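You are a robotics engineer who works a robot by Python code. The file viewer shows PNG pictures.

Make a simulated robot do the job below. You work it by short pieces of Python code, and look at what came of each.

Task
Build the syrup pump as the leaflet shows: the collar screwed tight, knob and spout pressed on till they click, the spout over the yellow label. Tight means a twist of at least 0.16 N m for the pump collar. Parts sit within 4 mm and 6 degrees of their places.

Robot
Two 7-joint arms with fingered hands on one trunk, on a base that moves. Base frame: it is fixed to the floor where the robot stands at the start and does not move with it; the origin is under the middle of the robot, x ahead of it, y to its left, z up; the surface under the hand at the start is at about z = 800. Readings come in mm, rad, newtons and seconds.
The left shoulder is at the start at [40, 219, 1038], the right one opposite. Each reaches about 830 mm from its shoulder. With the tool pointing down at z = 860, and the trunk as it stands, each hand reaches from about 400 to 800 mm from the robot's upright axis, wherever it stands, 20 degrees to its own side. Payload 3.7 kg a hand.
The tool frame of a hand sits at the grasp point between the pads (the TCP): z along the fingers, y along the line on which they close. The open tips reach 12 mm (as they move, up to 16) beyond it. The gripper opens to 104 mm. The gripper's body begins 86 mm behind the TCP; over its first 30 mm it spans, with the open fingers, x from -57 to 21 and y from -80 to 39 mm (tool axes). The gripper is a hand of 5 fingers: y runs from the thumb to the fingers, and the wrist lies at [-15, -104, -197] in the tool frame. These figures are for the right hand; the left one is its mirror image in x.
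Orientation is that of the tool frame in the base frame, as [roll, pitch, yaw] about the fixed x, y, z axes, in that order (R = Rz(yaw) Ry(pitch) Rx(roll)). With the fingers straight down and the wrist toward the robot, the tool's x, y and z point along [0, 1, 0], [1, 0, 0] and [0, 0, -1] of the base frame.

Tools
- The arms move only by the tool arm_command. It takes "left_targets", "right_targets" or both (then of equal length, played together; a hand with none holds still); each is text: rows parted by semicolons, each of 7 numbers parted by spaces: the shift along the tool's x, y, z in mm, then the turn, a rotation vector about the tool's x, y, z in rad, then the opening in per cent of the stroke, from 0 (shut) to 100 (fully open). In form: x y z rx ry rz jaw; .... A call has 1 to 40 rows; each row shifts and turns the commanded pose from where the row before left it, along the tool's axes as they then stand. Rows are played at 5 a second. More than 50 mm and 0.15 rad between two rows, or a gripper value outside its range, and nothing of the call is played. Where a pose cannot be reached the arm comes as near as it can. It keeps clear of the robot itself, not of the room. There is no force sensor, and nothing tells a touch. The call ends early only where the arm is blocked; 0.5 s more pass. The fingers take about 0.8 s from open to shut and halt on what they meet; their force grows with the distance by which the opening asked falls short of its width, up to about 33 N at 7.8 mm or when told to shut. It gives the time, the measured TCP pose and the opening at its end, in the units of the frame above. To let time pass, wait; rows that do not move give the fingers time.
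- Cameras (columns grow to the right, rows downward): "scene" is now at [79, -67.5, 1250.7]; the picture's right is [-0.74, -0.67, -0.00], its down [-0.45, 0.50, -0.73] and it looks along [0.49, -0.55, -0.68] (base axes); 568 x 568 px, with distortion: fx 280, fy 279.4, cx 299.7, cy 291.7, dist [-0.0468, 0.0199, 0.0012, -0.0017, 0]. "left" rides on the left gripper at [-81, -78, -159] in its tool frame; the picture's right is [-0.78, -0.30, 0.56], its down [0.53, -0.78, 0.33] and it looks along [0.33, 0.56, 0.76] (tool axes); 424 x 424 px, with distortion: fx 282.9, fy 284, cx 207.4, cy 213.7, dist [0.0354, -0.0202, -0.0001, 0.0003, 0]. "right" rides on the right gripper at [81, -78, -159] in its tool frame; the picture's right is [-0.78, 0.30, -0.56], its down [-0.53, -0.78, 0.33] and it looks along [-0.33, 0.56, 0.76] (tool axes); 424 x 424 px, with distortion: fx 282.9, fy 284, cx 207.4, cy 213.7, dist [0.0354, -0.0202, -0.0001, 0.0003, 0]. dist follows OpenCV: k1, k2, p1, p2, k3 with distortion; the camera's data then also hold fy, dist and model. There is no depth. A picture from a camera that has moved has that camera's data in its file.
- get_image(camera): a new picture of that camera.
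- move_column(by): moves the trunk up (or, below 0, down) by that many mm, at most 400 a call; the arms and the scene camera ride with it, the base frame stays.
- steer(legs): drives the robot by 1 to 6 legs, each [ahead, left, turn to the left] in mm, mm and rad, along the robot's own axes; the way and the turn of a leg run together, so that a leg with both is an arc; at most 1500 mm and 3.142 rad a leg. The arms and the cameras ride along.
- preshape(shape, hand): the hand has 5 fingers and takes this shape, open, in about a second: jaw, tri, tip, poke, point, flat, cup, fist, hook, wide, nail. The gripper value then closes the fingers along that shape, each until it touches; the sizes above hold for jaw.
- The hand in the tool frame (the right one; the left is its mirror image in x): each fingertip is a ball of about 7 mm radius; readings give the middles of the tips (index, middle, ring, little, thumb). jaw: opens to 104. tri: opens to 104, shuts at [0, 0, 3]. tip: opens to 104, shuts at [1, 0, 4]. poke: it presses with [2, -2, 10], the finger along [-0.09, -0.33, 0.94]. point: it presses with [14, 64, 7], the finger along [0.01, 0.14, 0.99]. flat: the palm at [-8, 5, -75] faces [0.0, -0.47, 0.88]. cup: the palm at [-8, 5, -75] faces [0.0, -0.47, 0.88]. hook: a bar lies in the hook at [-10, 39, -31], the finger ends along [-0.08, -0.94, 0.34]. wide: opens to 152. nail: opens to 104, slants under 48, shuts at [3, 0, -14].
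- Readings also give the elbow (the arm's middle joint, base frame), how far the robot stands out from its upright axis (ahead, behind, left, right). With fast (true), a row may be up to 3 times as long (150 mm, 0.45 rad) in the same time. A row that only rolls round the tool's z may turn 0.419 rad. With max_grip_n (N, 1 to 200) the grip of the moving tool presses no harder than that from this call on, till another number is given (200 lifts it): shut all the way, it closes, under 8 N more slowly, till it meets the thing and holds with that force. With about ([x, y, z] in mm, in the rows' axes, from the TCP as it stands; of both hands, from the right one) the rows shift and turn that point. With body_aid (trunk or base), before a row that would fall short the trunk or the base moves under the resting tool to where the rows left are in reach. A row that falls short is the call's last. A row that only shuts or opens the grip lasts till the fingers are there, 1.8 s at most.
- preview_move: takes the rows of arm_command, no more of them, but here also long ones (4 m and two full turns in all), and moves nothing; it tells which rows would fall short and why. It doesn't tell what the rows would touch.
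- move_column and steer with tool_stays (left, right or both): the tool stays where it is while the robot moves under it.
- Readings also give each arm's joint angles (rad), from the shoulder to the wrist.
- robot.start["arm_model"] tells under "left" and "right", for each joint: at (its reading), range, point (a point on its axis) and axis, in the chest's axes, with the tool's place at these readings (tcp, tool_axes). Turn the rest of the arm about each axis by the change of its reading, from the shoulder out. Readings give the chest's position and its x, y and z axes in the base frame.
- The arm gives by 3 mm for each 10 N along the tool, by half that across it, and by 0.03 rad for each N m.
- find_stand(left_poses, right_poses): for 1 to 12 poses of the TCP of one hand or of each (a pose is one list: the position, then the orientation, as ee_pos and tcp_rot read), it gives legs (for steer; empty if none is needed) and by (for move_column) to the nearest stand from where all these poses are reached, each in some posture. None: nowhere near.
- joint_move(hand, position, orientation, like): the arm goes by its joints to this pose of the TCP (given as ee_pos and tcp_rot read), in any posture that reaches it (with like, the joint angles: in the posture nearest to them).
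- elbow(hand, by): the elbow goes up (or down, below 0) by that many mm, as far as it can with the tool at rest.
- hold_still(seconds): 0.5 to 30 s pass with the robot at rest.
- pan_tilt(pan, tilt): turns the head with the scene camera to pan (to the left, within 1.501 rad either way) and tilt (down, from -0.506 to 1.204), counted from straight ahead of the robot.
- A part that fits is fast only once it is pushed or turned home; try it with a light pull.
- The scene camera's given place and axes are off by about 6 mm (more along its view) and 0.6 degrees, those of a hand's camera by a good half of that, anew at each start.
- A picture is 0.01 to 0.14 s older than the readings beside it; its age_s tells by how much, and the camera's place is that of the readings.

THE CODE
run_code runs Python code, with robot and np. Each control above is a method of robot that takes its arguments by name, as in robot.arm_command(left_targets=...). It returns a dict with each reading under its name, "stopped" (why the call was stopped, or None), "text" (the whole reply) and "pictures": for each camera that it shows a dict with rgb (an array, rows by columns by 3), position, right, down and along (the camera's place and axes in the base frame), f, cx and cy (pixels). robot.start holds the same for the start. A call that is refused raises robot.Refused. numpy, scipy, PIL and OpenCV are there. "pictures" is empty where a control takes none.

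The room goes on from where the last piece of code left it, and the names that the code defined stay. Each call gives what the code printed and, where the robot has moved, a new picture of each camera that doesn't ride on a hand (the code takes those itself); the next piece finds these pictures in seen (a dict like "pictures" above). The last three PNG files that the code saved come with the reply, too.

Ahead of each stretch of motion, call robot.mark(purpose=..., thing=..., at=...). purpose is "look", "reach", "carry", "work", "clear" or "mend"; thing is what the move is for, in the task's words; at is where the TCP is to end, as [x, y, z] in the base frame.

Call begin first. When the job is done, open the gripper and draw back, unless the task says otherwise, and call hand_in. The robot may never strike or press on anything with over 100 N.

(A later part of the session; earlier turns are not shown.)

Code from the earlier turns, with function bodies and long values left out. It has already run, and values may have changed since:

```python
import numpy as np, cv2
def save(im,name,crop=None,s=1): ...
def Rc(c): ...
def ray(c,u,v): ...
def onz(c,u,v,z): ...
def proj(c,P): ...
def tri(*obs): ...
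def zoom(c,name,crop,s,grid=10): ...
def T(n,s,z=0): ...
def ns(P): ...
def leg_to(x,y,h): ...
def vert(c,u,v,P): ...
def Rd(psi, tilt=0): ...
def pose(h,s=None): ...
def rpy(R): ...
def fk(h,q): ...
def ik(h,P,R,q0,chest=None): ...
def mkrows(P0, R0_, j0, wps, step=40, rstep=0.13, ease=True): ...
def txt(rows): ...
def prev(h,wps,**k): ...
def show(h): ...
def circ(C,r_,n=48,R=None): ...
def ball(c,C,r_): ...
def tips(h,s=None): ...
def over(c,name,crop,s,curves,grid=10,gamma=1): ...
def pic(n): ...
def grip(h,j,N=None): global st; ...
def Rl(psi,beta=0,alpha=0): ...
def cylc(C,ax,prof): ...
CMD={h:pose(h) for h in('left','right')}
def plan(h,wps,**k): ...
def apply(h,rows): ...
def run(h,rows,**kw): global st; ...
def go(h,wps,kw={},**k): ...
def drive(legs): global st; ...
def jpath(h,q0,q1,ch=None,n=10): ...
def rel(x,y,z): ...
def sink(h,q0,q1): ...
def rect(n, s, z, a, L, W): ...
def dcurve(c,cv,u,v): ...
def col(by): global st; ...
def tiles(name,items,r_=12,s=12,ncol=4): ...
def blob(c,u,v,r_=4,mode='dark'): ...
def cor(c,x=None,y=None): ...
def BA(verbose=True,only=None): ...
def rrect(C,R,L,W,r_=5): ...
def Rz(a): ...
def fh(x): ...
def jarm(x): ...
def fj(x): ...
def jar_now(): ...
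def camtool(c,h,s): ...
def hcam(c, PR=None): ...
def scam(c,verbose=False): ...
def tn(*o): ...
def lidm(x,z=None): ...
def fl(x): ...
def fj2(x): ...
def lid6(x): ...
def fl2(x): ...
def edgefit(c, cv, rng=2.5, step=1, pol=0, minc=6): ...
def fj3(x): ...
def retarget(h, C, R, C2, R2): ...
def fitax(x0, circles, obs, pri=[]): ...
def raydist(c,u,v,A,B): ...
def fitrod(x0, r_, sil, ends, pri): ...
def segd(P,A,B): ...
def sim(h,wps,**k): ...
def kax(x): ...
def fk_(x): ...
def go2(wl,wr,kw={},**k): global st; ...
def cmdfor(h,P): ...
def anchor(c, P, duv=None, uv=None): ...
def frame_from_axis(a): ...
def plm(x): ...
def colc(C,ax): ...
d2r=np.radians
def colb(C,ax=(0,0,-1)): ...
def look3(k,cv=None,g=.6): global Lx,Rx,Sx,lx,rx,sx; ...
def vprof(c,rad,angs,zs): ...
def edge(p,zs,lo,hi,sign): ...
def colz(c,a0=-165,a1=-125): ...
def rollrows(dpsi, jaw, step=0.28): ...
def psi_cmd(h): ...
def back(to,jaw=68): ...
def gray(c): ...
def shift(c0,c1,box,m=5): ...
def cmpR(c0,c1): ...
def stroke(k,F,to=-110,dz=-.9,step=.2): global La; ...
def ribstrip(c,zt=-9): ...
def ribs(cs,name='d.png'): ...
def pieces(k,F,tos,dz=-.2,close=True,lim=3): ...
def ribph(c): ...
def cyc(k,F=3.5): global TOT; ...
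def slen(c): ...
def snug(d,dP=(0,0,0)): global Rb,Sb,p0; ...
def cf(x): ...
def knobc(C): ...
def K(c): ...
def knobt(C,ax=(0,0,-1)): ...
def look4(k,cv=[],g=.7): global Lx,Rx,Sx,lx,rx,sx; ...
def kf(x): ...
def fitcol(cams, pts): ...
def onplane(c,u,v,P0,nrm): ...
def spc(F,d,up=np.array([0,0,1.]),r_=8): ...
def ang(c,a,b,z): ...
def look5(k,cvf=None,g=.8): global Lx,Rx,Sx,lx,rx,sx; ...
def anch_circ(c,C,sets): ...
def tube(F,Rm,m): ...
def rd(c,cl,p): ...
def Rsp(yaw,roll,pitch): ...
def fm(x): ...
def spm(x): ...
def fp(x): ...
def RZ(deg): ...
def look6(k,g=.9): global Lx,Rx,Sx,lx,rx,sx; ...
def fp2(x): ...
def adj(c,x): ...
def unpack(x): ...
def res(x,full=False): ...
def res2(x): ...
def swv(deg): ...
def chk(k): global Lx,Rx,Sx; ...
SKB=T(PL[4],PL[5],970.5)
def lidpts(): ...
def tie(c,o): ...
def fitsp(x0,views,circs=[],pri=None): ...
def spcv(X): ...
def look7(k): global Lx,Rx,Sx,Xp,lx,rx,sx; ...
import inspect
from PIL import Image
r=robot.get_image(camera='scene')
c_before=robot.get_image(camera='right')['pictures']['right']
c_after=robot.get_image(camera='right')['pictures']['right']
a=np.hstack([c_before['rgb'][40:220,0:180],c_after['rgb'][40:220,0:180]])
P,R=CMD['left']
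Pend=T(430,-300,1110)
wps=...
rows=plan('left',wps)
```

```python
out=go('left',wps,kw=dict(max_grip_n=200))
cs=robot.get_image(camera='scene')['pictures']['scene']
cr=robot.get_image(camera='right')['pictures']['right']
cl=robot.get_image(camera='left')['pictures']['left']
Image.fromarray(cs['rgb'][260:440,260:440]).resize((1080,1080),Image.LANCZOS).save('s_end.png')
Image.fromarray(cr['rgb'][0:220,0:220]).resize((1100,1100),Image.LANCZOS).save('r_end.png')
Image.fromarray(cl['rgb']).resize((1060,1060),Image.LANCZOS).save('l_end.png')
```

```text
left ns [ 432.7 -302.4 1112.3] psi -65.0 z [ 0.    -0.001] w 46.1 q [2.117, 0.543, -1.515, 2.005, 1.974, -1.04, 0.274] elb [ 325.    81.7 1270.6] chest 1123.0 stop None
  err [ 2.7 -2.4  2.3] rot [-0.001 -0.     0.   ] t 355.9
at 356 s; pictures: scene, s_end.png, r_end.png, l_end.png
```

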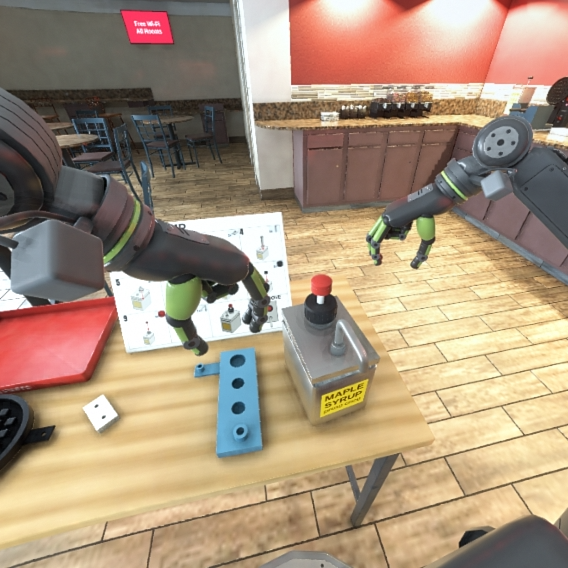

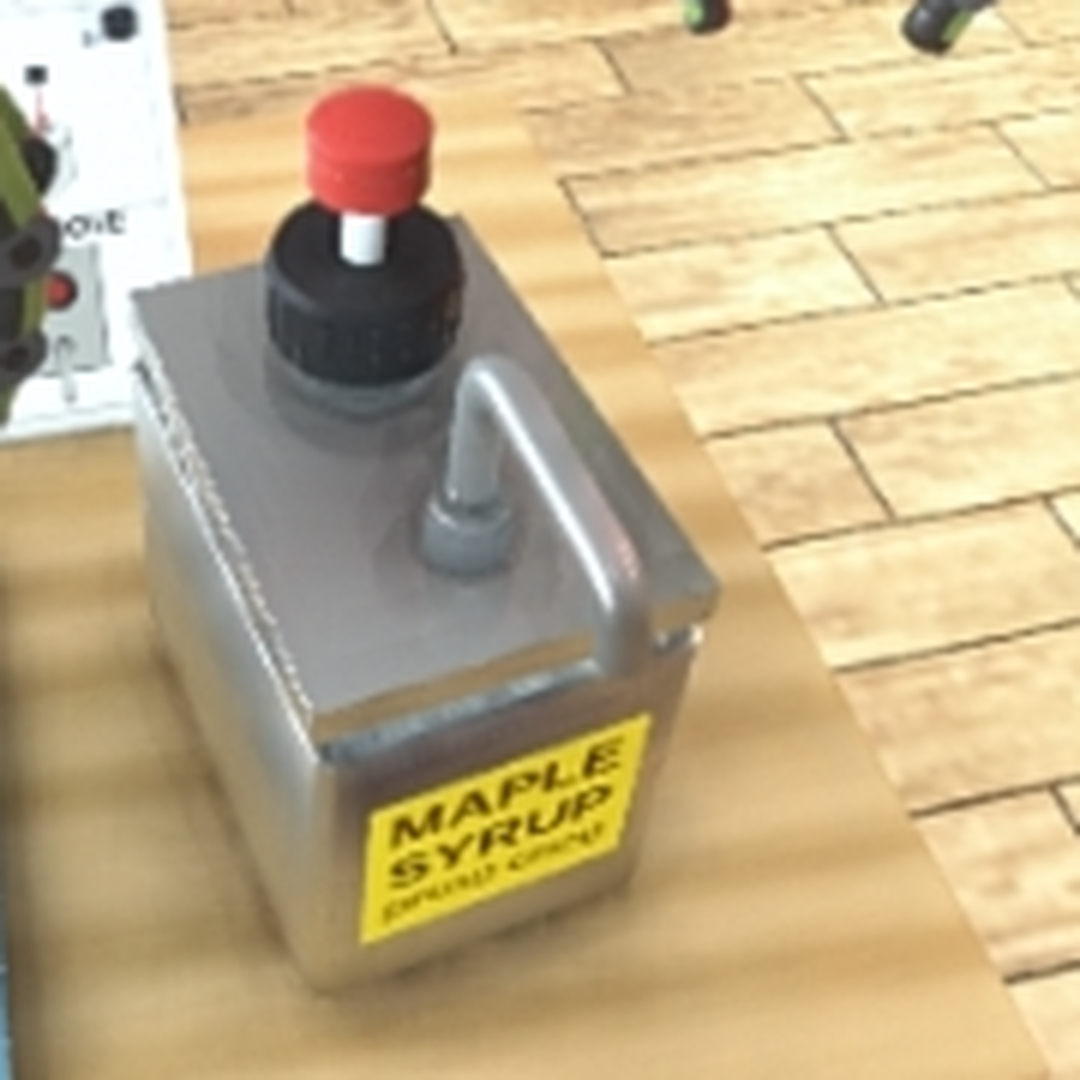

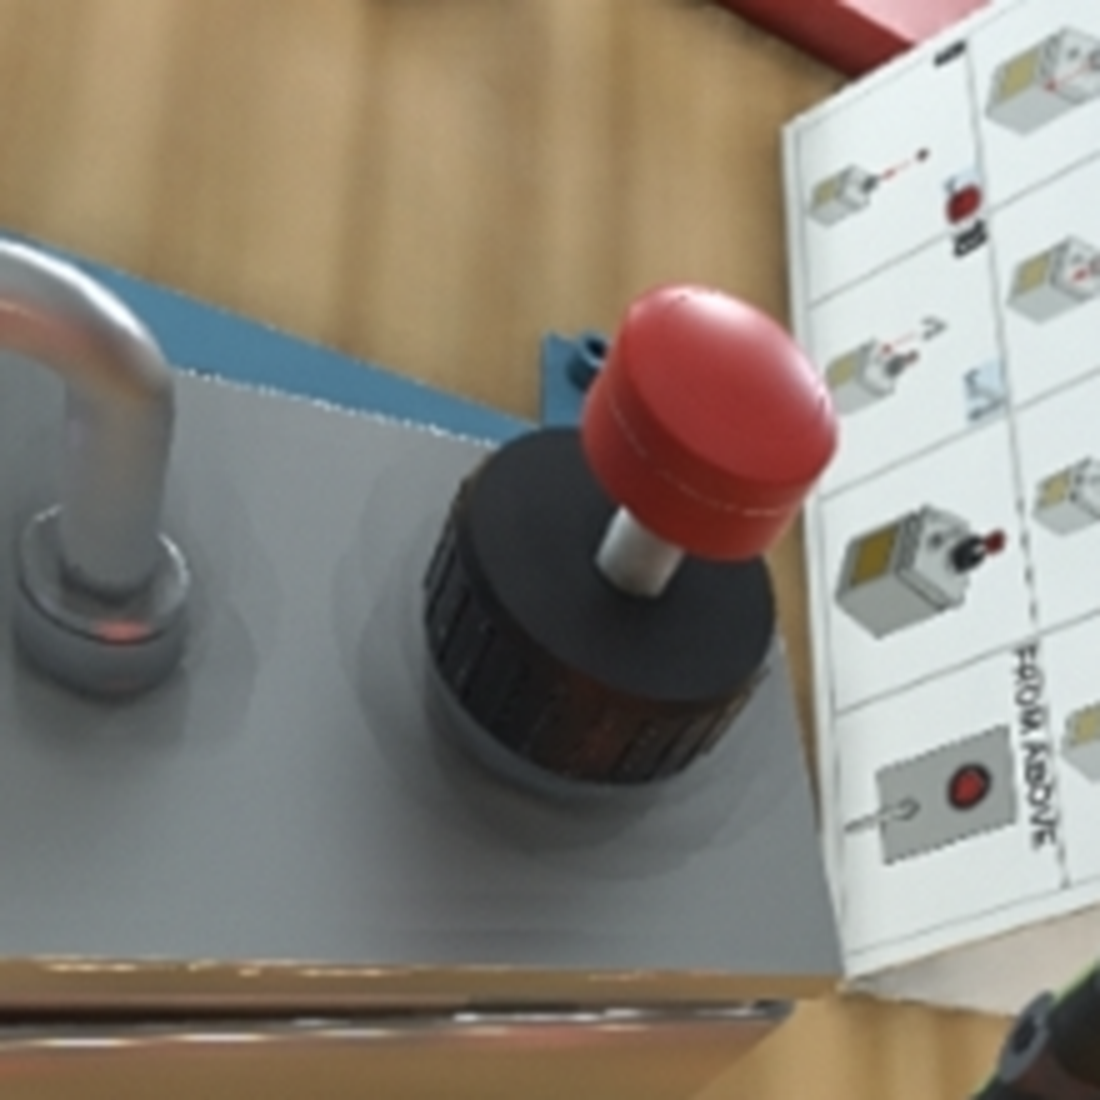

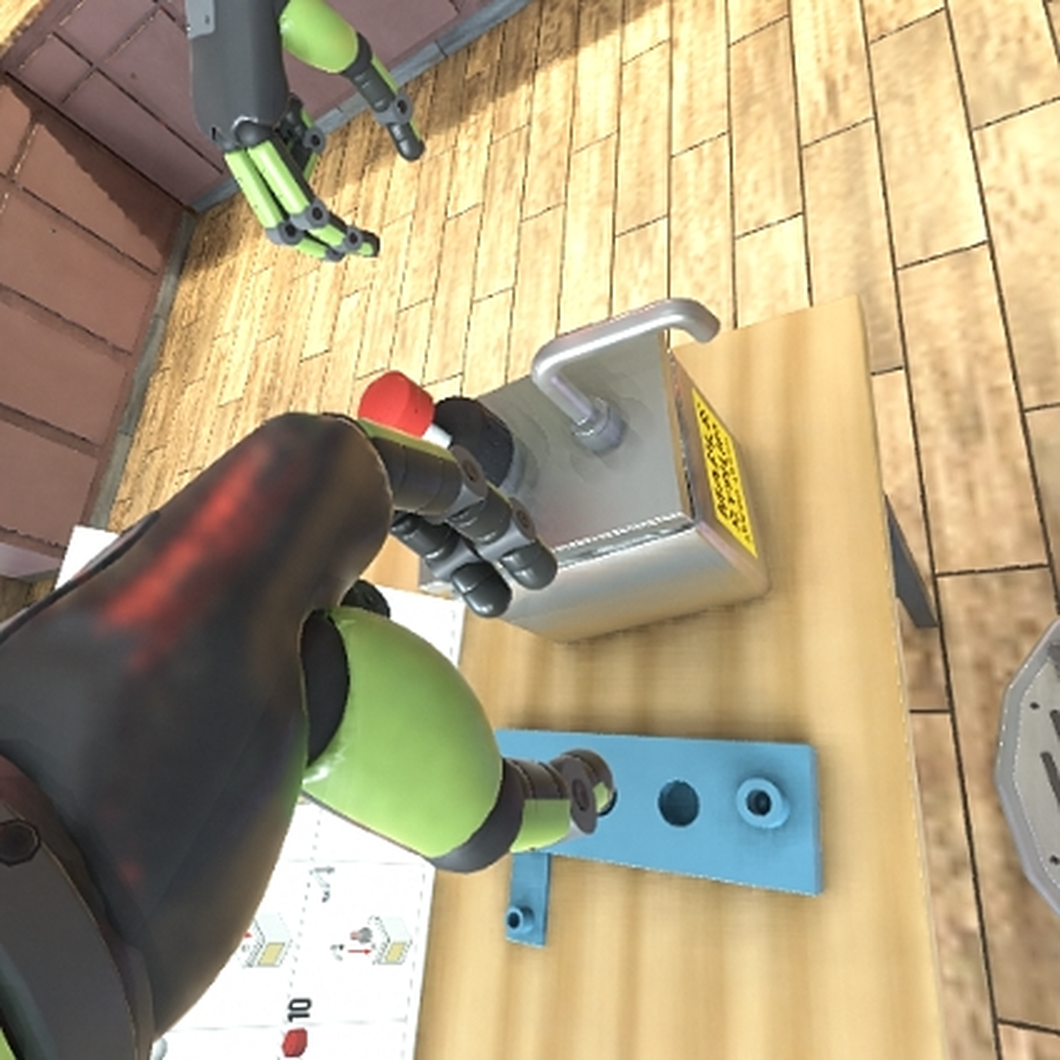

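```python
def crop(c,b=(0,100,48,146)):
    a=c['rgb'] if isinstance(c,dict) else c
    return a[b[1]:b[3],b[0]:b[2]]
ims=[]
for nm in ['R111','R106','R112','Rref']:
    if nm in globals():
        ims.append(crop(globals()[nm]))
ims.append(crop(c_after)); ims.append(crop(cr))
a=np.vstack([np.hstack(ims[:3]),np.hstack(ims[3:6])])
a=np.clip((a.astype(float)-30)*2,0,255).astype(np.uint8)
Image.fromarray(a).resize((a.shape[1]*10,a.shape[0]*10),Image.BICUBIC).save('cmp.png')
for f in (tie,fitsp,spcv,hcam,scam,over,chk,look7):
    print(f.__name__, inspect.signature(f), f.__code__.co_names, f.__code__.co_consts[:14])
```

```text
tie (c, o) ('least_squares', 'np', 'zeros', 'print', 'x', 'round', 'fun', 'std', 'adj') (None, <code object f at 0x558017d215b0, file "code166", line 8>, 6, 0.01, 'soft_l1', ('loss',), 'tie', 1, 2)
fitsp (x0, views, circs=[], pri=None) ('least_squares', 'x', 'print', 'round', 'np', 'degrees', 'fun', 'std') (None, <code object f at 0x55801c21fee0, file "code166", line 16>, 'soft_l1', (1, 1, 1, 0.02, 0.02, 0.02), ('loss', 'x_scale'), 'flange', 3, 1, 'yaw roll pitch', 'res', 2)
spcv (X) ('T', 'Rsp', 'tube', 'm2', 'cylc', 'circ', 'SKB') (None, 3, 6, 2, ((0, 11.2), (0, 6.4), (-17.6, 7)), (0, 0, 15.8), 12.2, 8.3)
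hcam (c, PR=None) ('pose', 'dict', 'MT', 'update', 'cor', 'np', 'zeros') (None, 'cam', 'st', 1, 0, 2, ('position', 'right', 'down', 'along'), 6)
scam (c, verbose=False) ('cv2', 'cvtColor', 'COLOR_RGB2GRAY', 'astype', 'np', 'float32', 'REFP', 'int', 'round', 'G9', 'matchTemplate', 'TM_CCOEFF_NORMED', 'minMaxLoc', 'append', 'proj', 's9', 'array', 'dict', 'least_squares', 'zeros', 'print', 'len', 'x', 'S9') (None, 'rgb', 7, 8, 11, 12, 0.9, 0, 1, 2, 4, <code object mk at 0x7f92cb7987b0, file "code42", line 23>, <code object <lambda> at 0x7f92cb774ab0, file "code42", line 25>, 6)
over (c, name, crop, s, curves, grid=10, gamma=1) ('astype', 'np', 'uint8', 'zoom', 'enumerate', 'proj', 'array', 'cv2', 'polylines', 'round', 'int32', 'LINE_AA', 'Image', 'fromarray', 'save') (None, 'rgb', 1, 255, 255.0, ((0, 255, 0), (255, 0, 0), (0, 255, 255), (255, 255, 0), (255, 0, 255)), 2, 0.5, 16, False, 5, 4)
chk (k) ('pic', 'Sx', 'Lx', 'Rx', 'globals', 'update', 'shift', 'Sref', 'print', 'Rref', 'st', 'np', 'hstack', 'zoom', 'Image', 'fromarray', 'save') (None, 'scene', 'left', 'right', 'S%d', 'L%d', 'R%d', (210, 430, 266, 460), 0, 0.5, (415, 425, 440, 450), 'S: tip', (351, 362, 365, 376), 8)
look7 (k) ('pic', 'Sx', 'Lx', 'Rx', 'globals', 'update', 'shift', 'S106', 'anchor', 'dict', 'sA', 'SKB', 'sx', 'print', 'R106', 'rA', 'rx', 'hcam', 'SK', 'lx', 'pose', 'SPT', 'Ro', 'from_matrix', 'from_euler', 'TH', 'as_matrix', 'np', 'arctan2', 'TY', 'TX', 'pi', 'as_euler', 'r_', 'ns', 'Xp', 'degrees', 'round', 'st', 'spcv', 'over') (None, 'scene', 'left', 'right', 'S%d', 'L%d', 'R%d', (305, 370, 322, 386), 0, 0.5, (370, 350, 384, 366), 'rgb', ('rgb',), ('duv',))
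at 356 s; pictures: cmp.png
```

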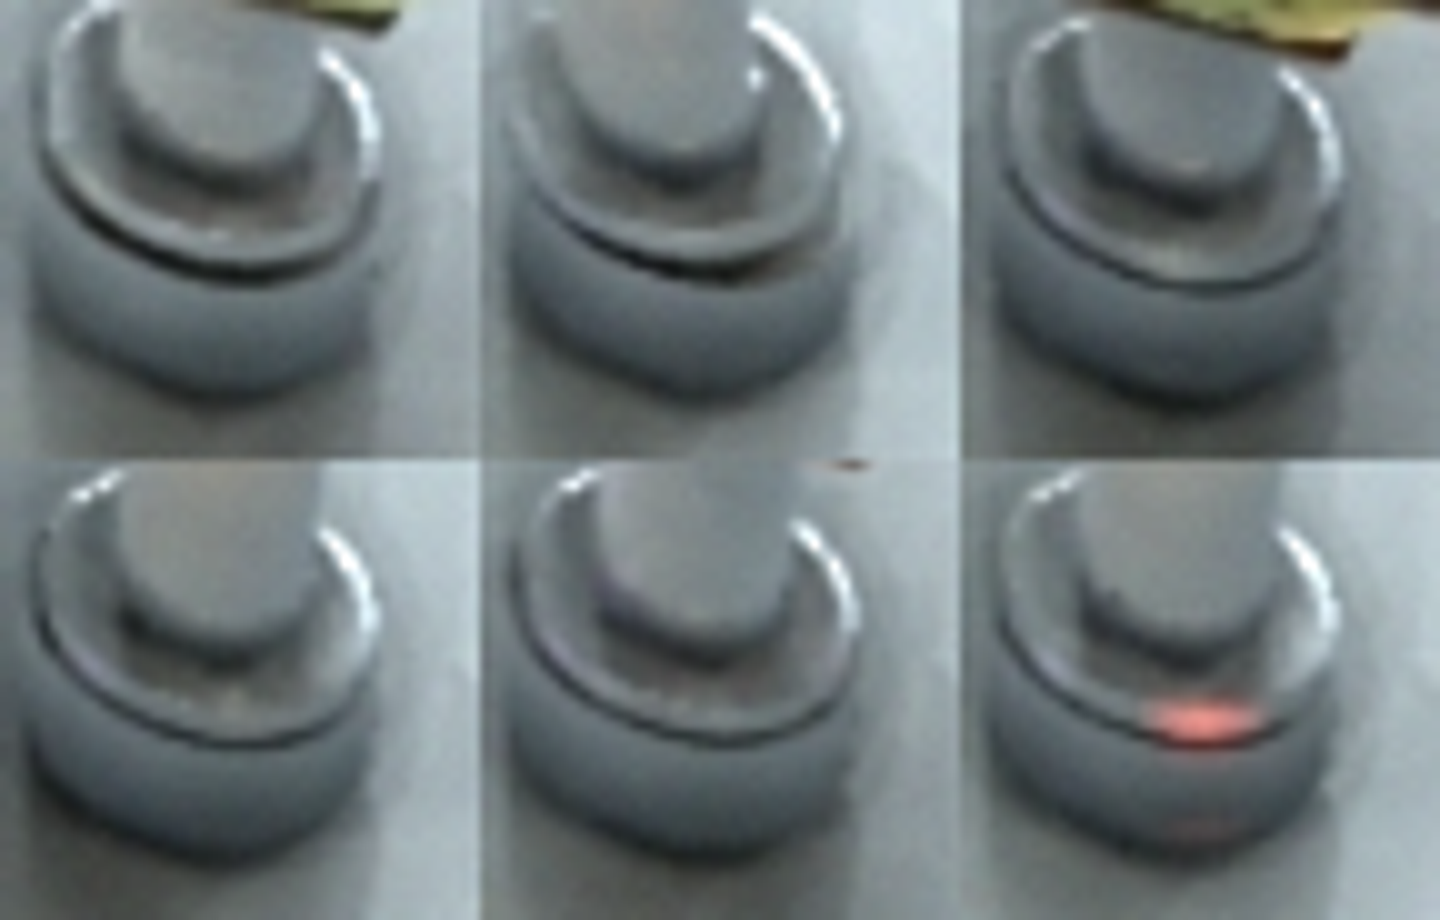

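```python
print('Xp',Xp, 'SKB',SKB, ns(SKB) if len(SKB)==3 else '')
S_=pic('scene'); L_=pic('left')
sx_=scam(S_,True); lx_=hcam(L_)
def XX(yaw):
    X=np.array(Xp,float).copy(); X[:3]=ns(np.array(SKB,float)+[0,0,15.8]) if False else X[:3]
    return X
print(np.degrees(Xp[3:]))
zoom(sx_,'a.png',(300,300,390,425),10)
zoom(lx_,'b.png',(190,100,320,240),8)
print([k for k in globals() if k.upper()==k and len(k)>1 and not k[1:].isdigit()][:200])
```

```text
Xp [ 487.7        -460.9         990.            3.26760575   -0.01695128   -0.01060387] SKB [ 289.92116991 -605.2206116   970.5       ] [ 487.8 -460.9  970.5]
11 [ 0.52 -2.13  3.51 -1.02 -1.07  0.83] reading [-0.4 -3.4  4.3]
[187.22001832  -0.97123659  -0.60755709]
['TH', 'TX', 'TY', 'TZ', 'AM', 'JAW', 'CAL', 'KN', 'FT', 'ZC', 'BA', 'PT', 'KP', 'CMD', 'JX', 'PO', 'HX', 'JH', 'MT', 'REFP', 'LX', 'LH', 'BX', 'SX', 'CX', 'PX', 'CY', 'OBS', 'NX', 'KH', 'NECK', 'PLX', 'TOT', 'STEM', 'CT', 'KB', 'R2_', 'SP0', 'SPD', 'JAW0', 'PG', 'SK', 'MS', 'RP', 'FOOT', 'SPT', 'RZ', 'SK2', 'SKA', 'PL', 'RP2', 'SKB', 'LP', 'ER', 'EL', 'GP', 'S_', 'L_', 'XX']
at 356 s; pictures: a.png, b.png
```

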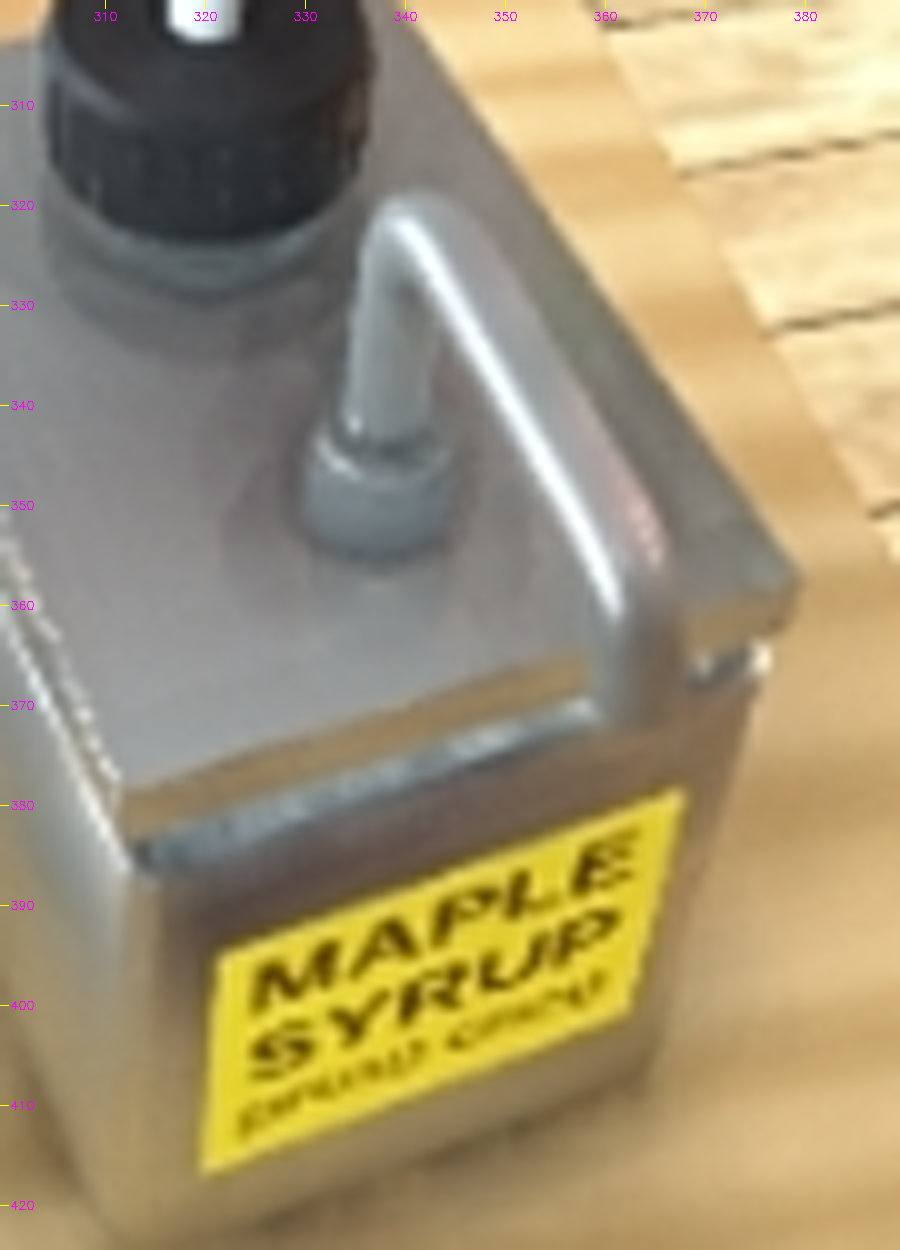

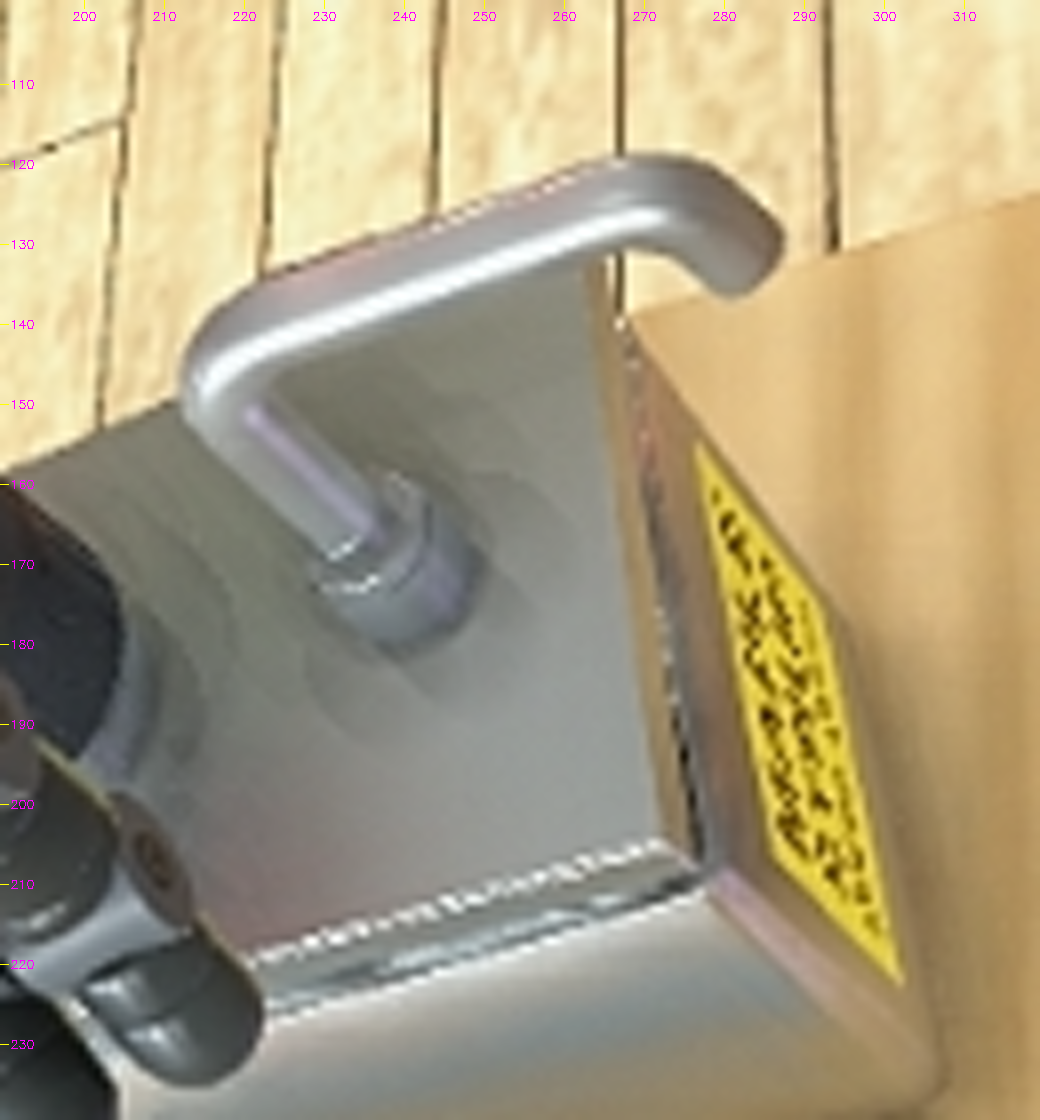

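```python
from scipy.optimize import least_squares
obs={'tip':((363.3,368.5),(282.7,132.2)),'fl':((337.9,343.0),(236.3,166.5)),'TL':((321.3,395),(286,206)),'TR':((368,378.3),(276.3,154)),'BR':((362.5,400.5),(292.3,175.5)),'BL':((319.6,417),(302.4,222.8)),'lidL':((311.5,378.5),(272.5,204.5))}
pts={}
for k,(a,b) in obs.items():
    f=lambda x: np.r_[np.ravel(proj(sx_,x[None]))-a,np.ravel(proj(lx_,x[None]))-b]
    r=least_squares(f,np.array(T(450,-460,980),float)); pts[k]=np.array(ns(r.x)); print(k,pts[k],np.round(r.fun,1))
d=pts['tip']-pts['fl']; print('spout heading',np.degrees(np.arctan2(d[1],d[0]))%360)
e=(pts['TL']+pts['BL']-pts['TR']-pts['BR'])/2; print('label normal',(np.degrees(np.arctan2(e[1],e[0]))+90)%360)
c=(pts['TL']+pts['BL']+pts['TR']+pts['BR'])/4; d2=c-pts['fl']; print('flange->label middle',np.degrees(np.arctan2(d2[1],d2[0]))%360, 'tip off label middle',np.dot(pts['tip']-c,e/np.linalg.norm(e)))
X=np.array([487.7,-460.9,Xp[2],np.radians(187.3),0,0])
over(sx_,'a.png',(300,300,390,425),10,spcv(X))
over(lx_,'b.png',(190,100,320,240),8,spcv(X))
```

```text
tip [ 413.4 -470.1 1015.6] [ 0.2 -0.5  0.4  0.3]
fl [ 484.9 -459.2  991.5] [ 0.1 -0.4  0.3  0.2]
TL [ 445.9 -423.9  915. ] [ 0.7 -1.3  0.9  0.8]
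TR [ 457.4 -512.4  915.1] [ 0.4 -1.   0.7  0.5]
BR [ 458.4 -513.5  837.7] [ 0.3 -0.6  0.5  0.4]
BL [ 446.3 -424.   838.1] [ 0.7 -1.   0.7  0.7]
lidL [ 444.7 -405.2  970.3] [ 0.5 -1.   0.7  0.6]
spout heading 188.66786470447533
label normal 187.55247071353034
flange->label middle 195.70359440844754 tip off label middle 3.6701108233341686
at 356 s; pictures: a.png, b.png
```

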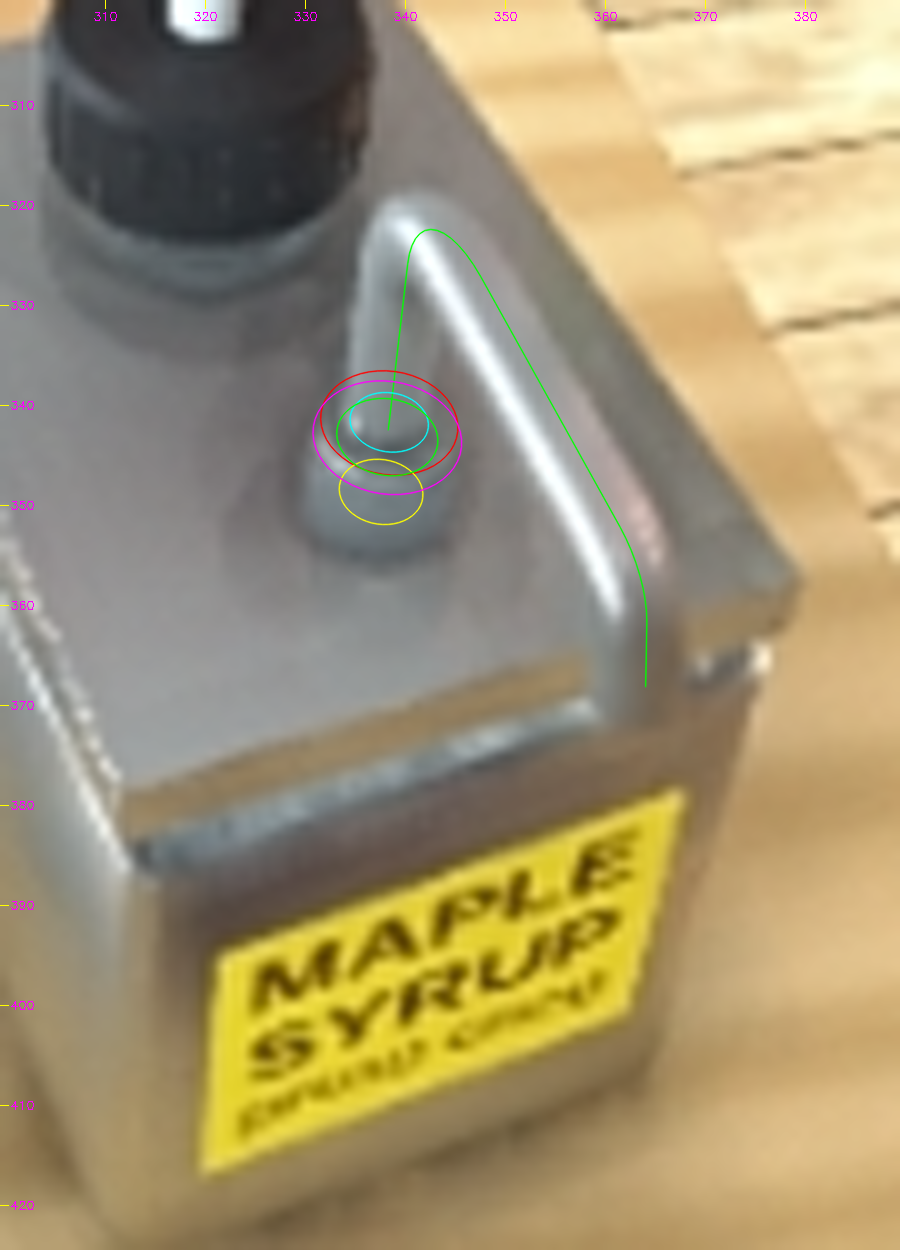

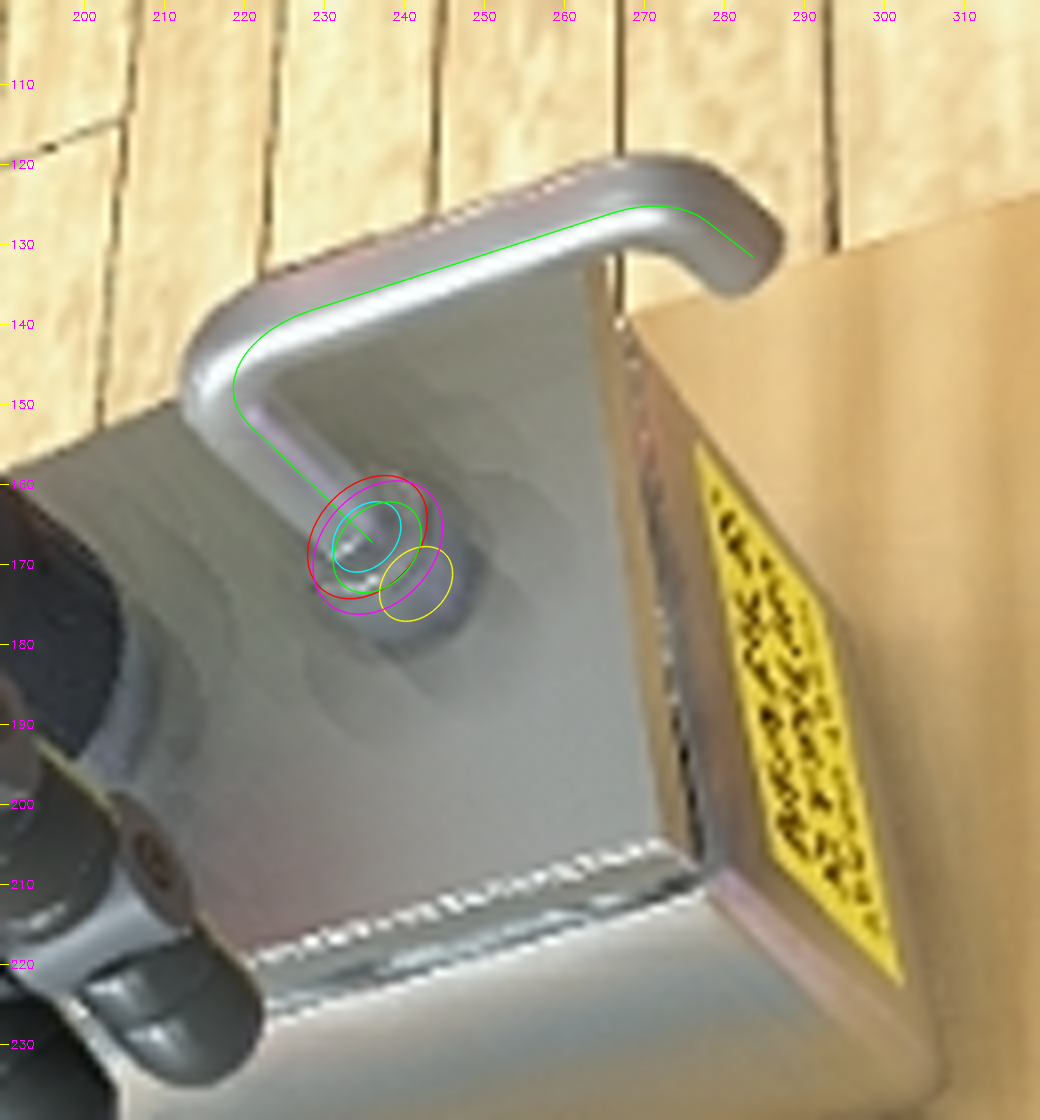

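```python
def onz(c,uv,z):
    r=least_squares(lambda x: np.ravel(proj(c,np.array([[x[0],x[1],z]])))-uv,np.array(T(500,-460,z))[:2]); return np.array(ns(np.r_[r.x,z]))
C=[onz(sx_,np.array(uv),970.5) for uv in [(311.5,378.7),(379.8,357.3),(336.6,295.6),(281.9,308.4)]]
print(np.round(C,1)); print('lid middle',np.mean(C,0), 'sides',[round(float(np.linalg.norm(C[i]-C[(i+1)%4])),1) for i in range(4)])
for k in ['HX','LX','LH','BX','NECK','STEM','CT','NX']:
    try: print(k,np.round(np.array(globals()[k],float),2))
    except Exception as e: print(k,type(globals()[k]))
zoom(sx_,'a.png',(265,265,395,435),8)
print([k for k in ['S0','S1','S2','S3','S9','s9'] if k in globals()])
a=np.hstack([robot.start['pictures']['scene']['rgb'] if 'scene' in robot.start['pictures'] else S_['rgb'],S_['rgb']])
Image.fromarray(a).resize((1704,852),Image.LANCZOS).save('b.png')
```

```text
[[ 442.7 -403.9  970.5]
 [ 455.6 -523.   970.5]
 [ 623.1 -505.   970.5]
 [ 610.8 -387.7  970.5]]
lid middle [ 533.05 -454.9   970.5 ] sides [119.8, 168.5, 117.9, 168.9]
HX [ 535.67 -456.01  940.06    0.14  168.27  116.82]
LX [ 814.07 -530.73  814.17   -0.01  170.35  120.6    29.85   24.18   24.49   18.43  -48.11   17.25   12.24    8.31]
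LH <class 'tuple'>
BX [ 566.95 -452.76  993.09   24.61  993.1    19.75  969.68   24.6 ]
NECK [ 365.91 -625.55 1011.6 ]
STEM [ 364.58 -626.22 1053.7 ]
CT [ 365.03 -626.71 1015.7 ]
NX [ 565.95 -452.59 1011.64   17.02 1011.65   14.39 1000.07   17.14]
['S0', 'S1', 'S2', 'S3', 'S9', 's9']
at 356 s; pictures: a.png, b.png
```

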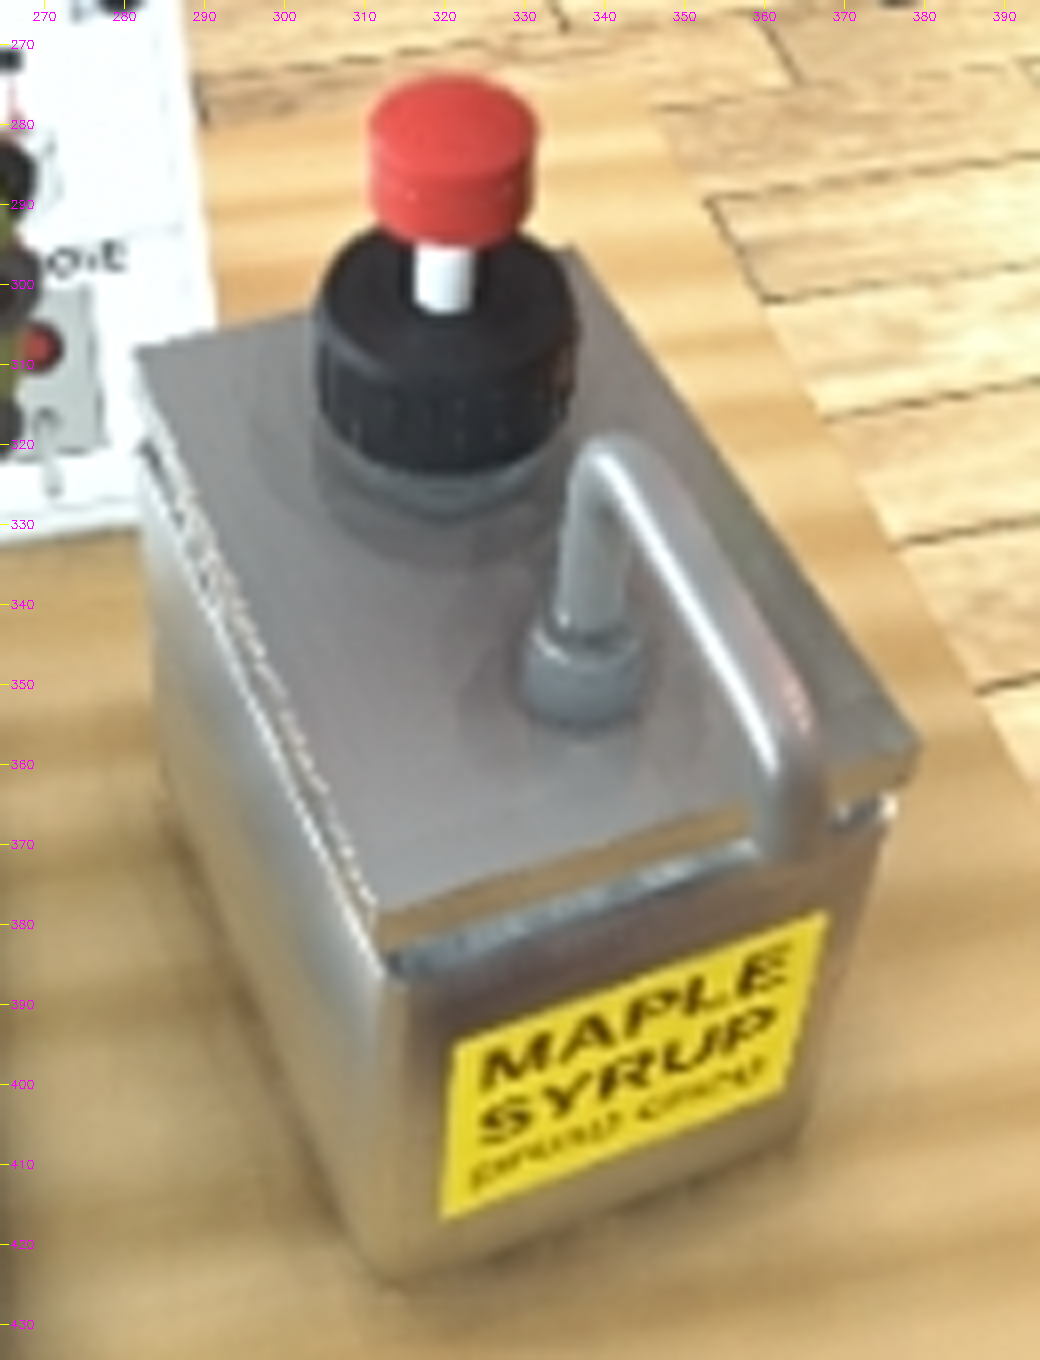

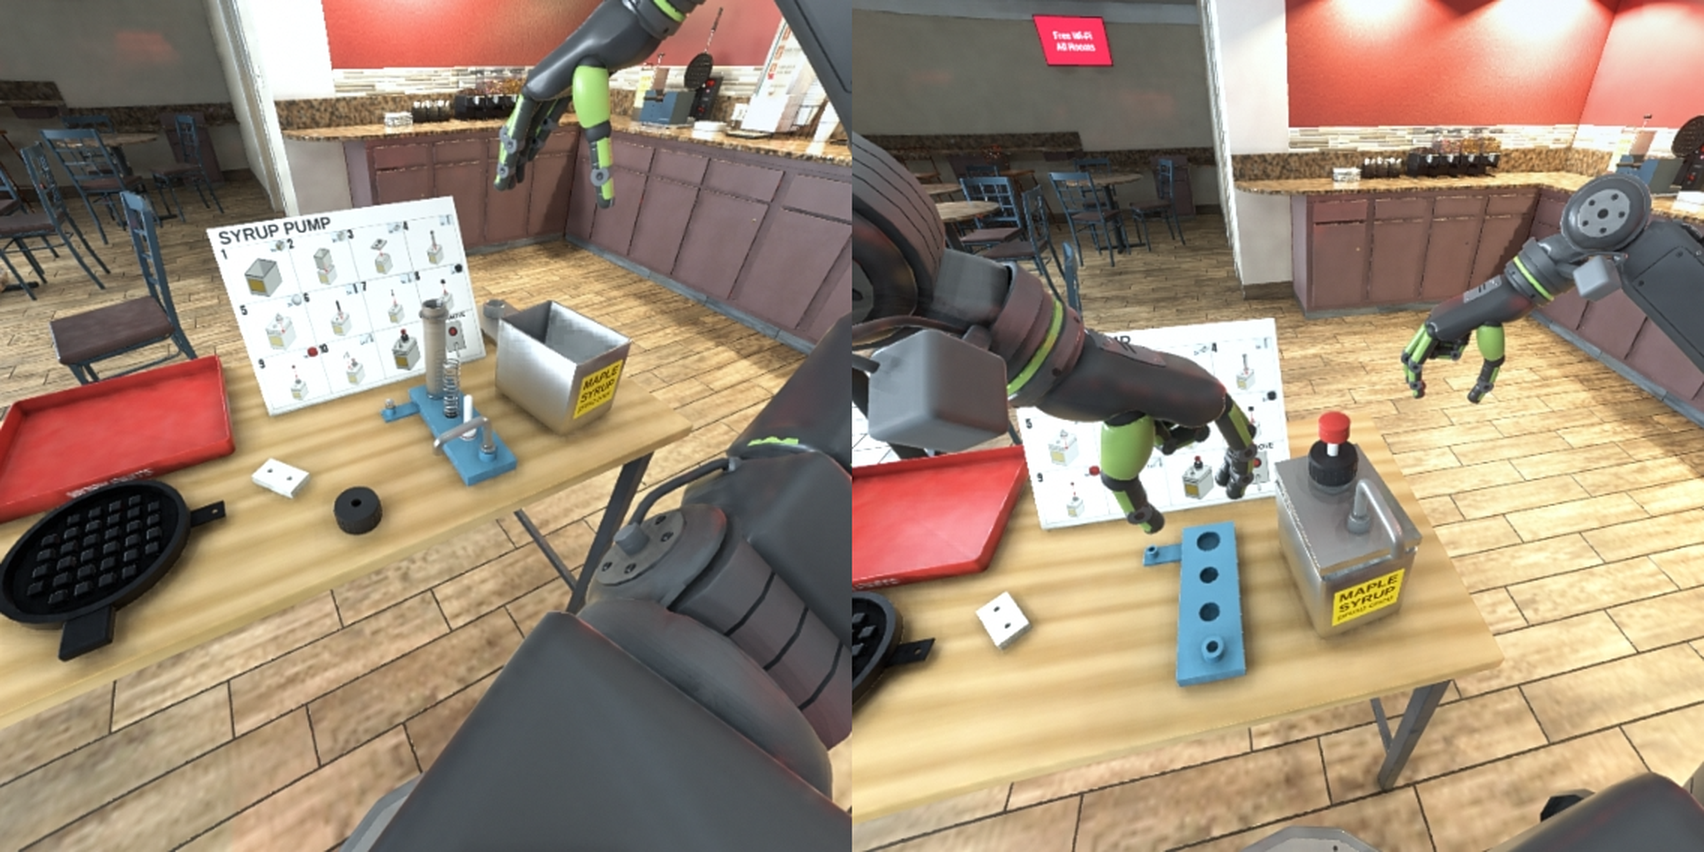

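Request:
hand_in()

```text
Handed in.
```

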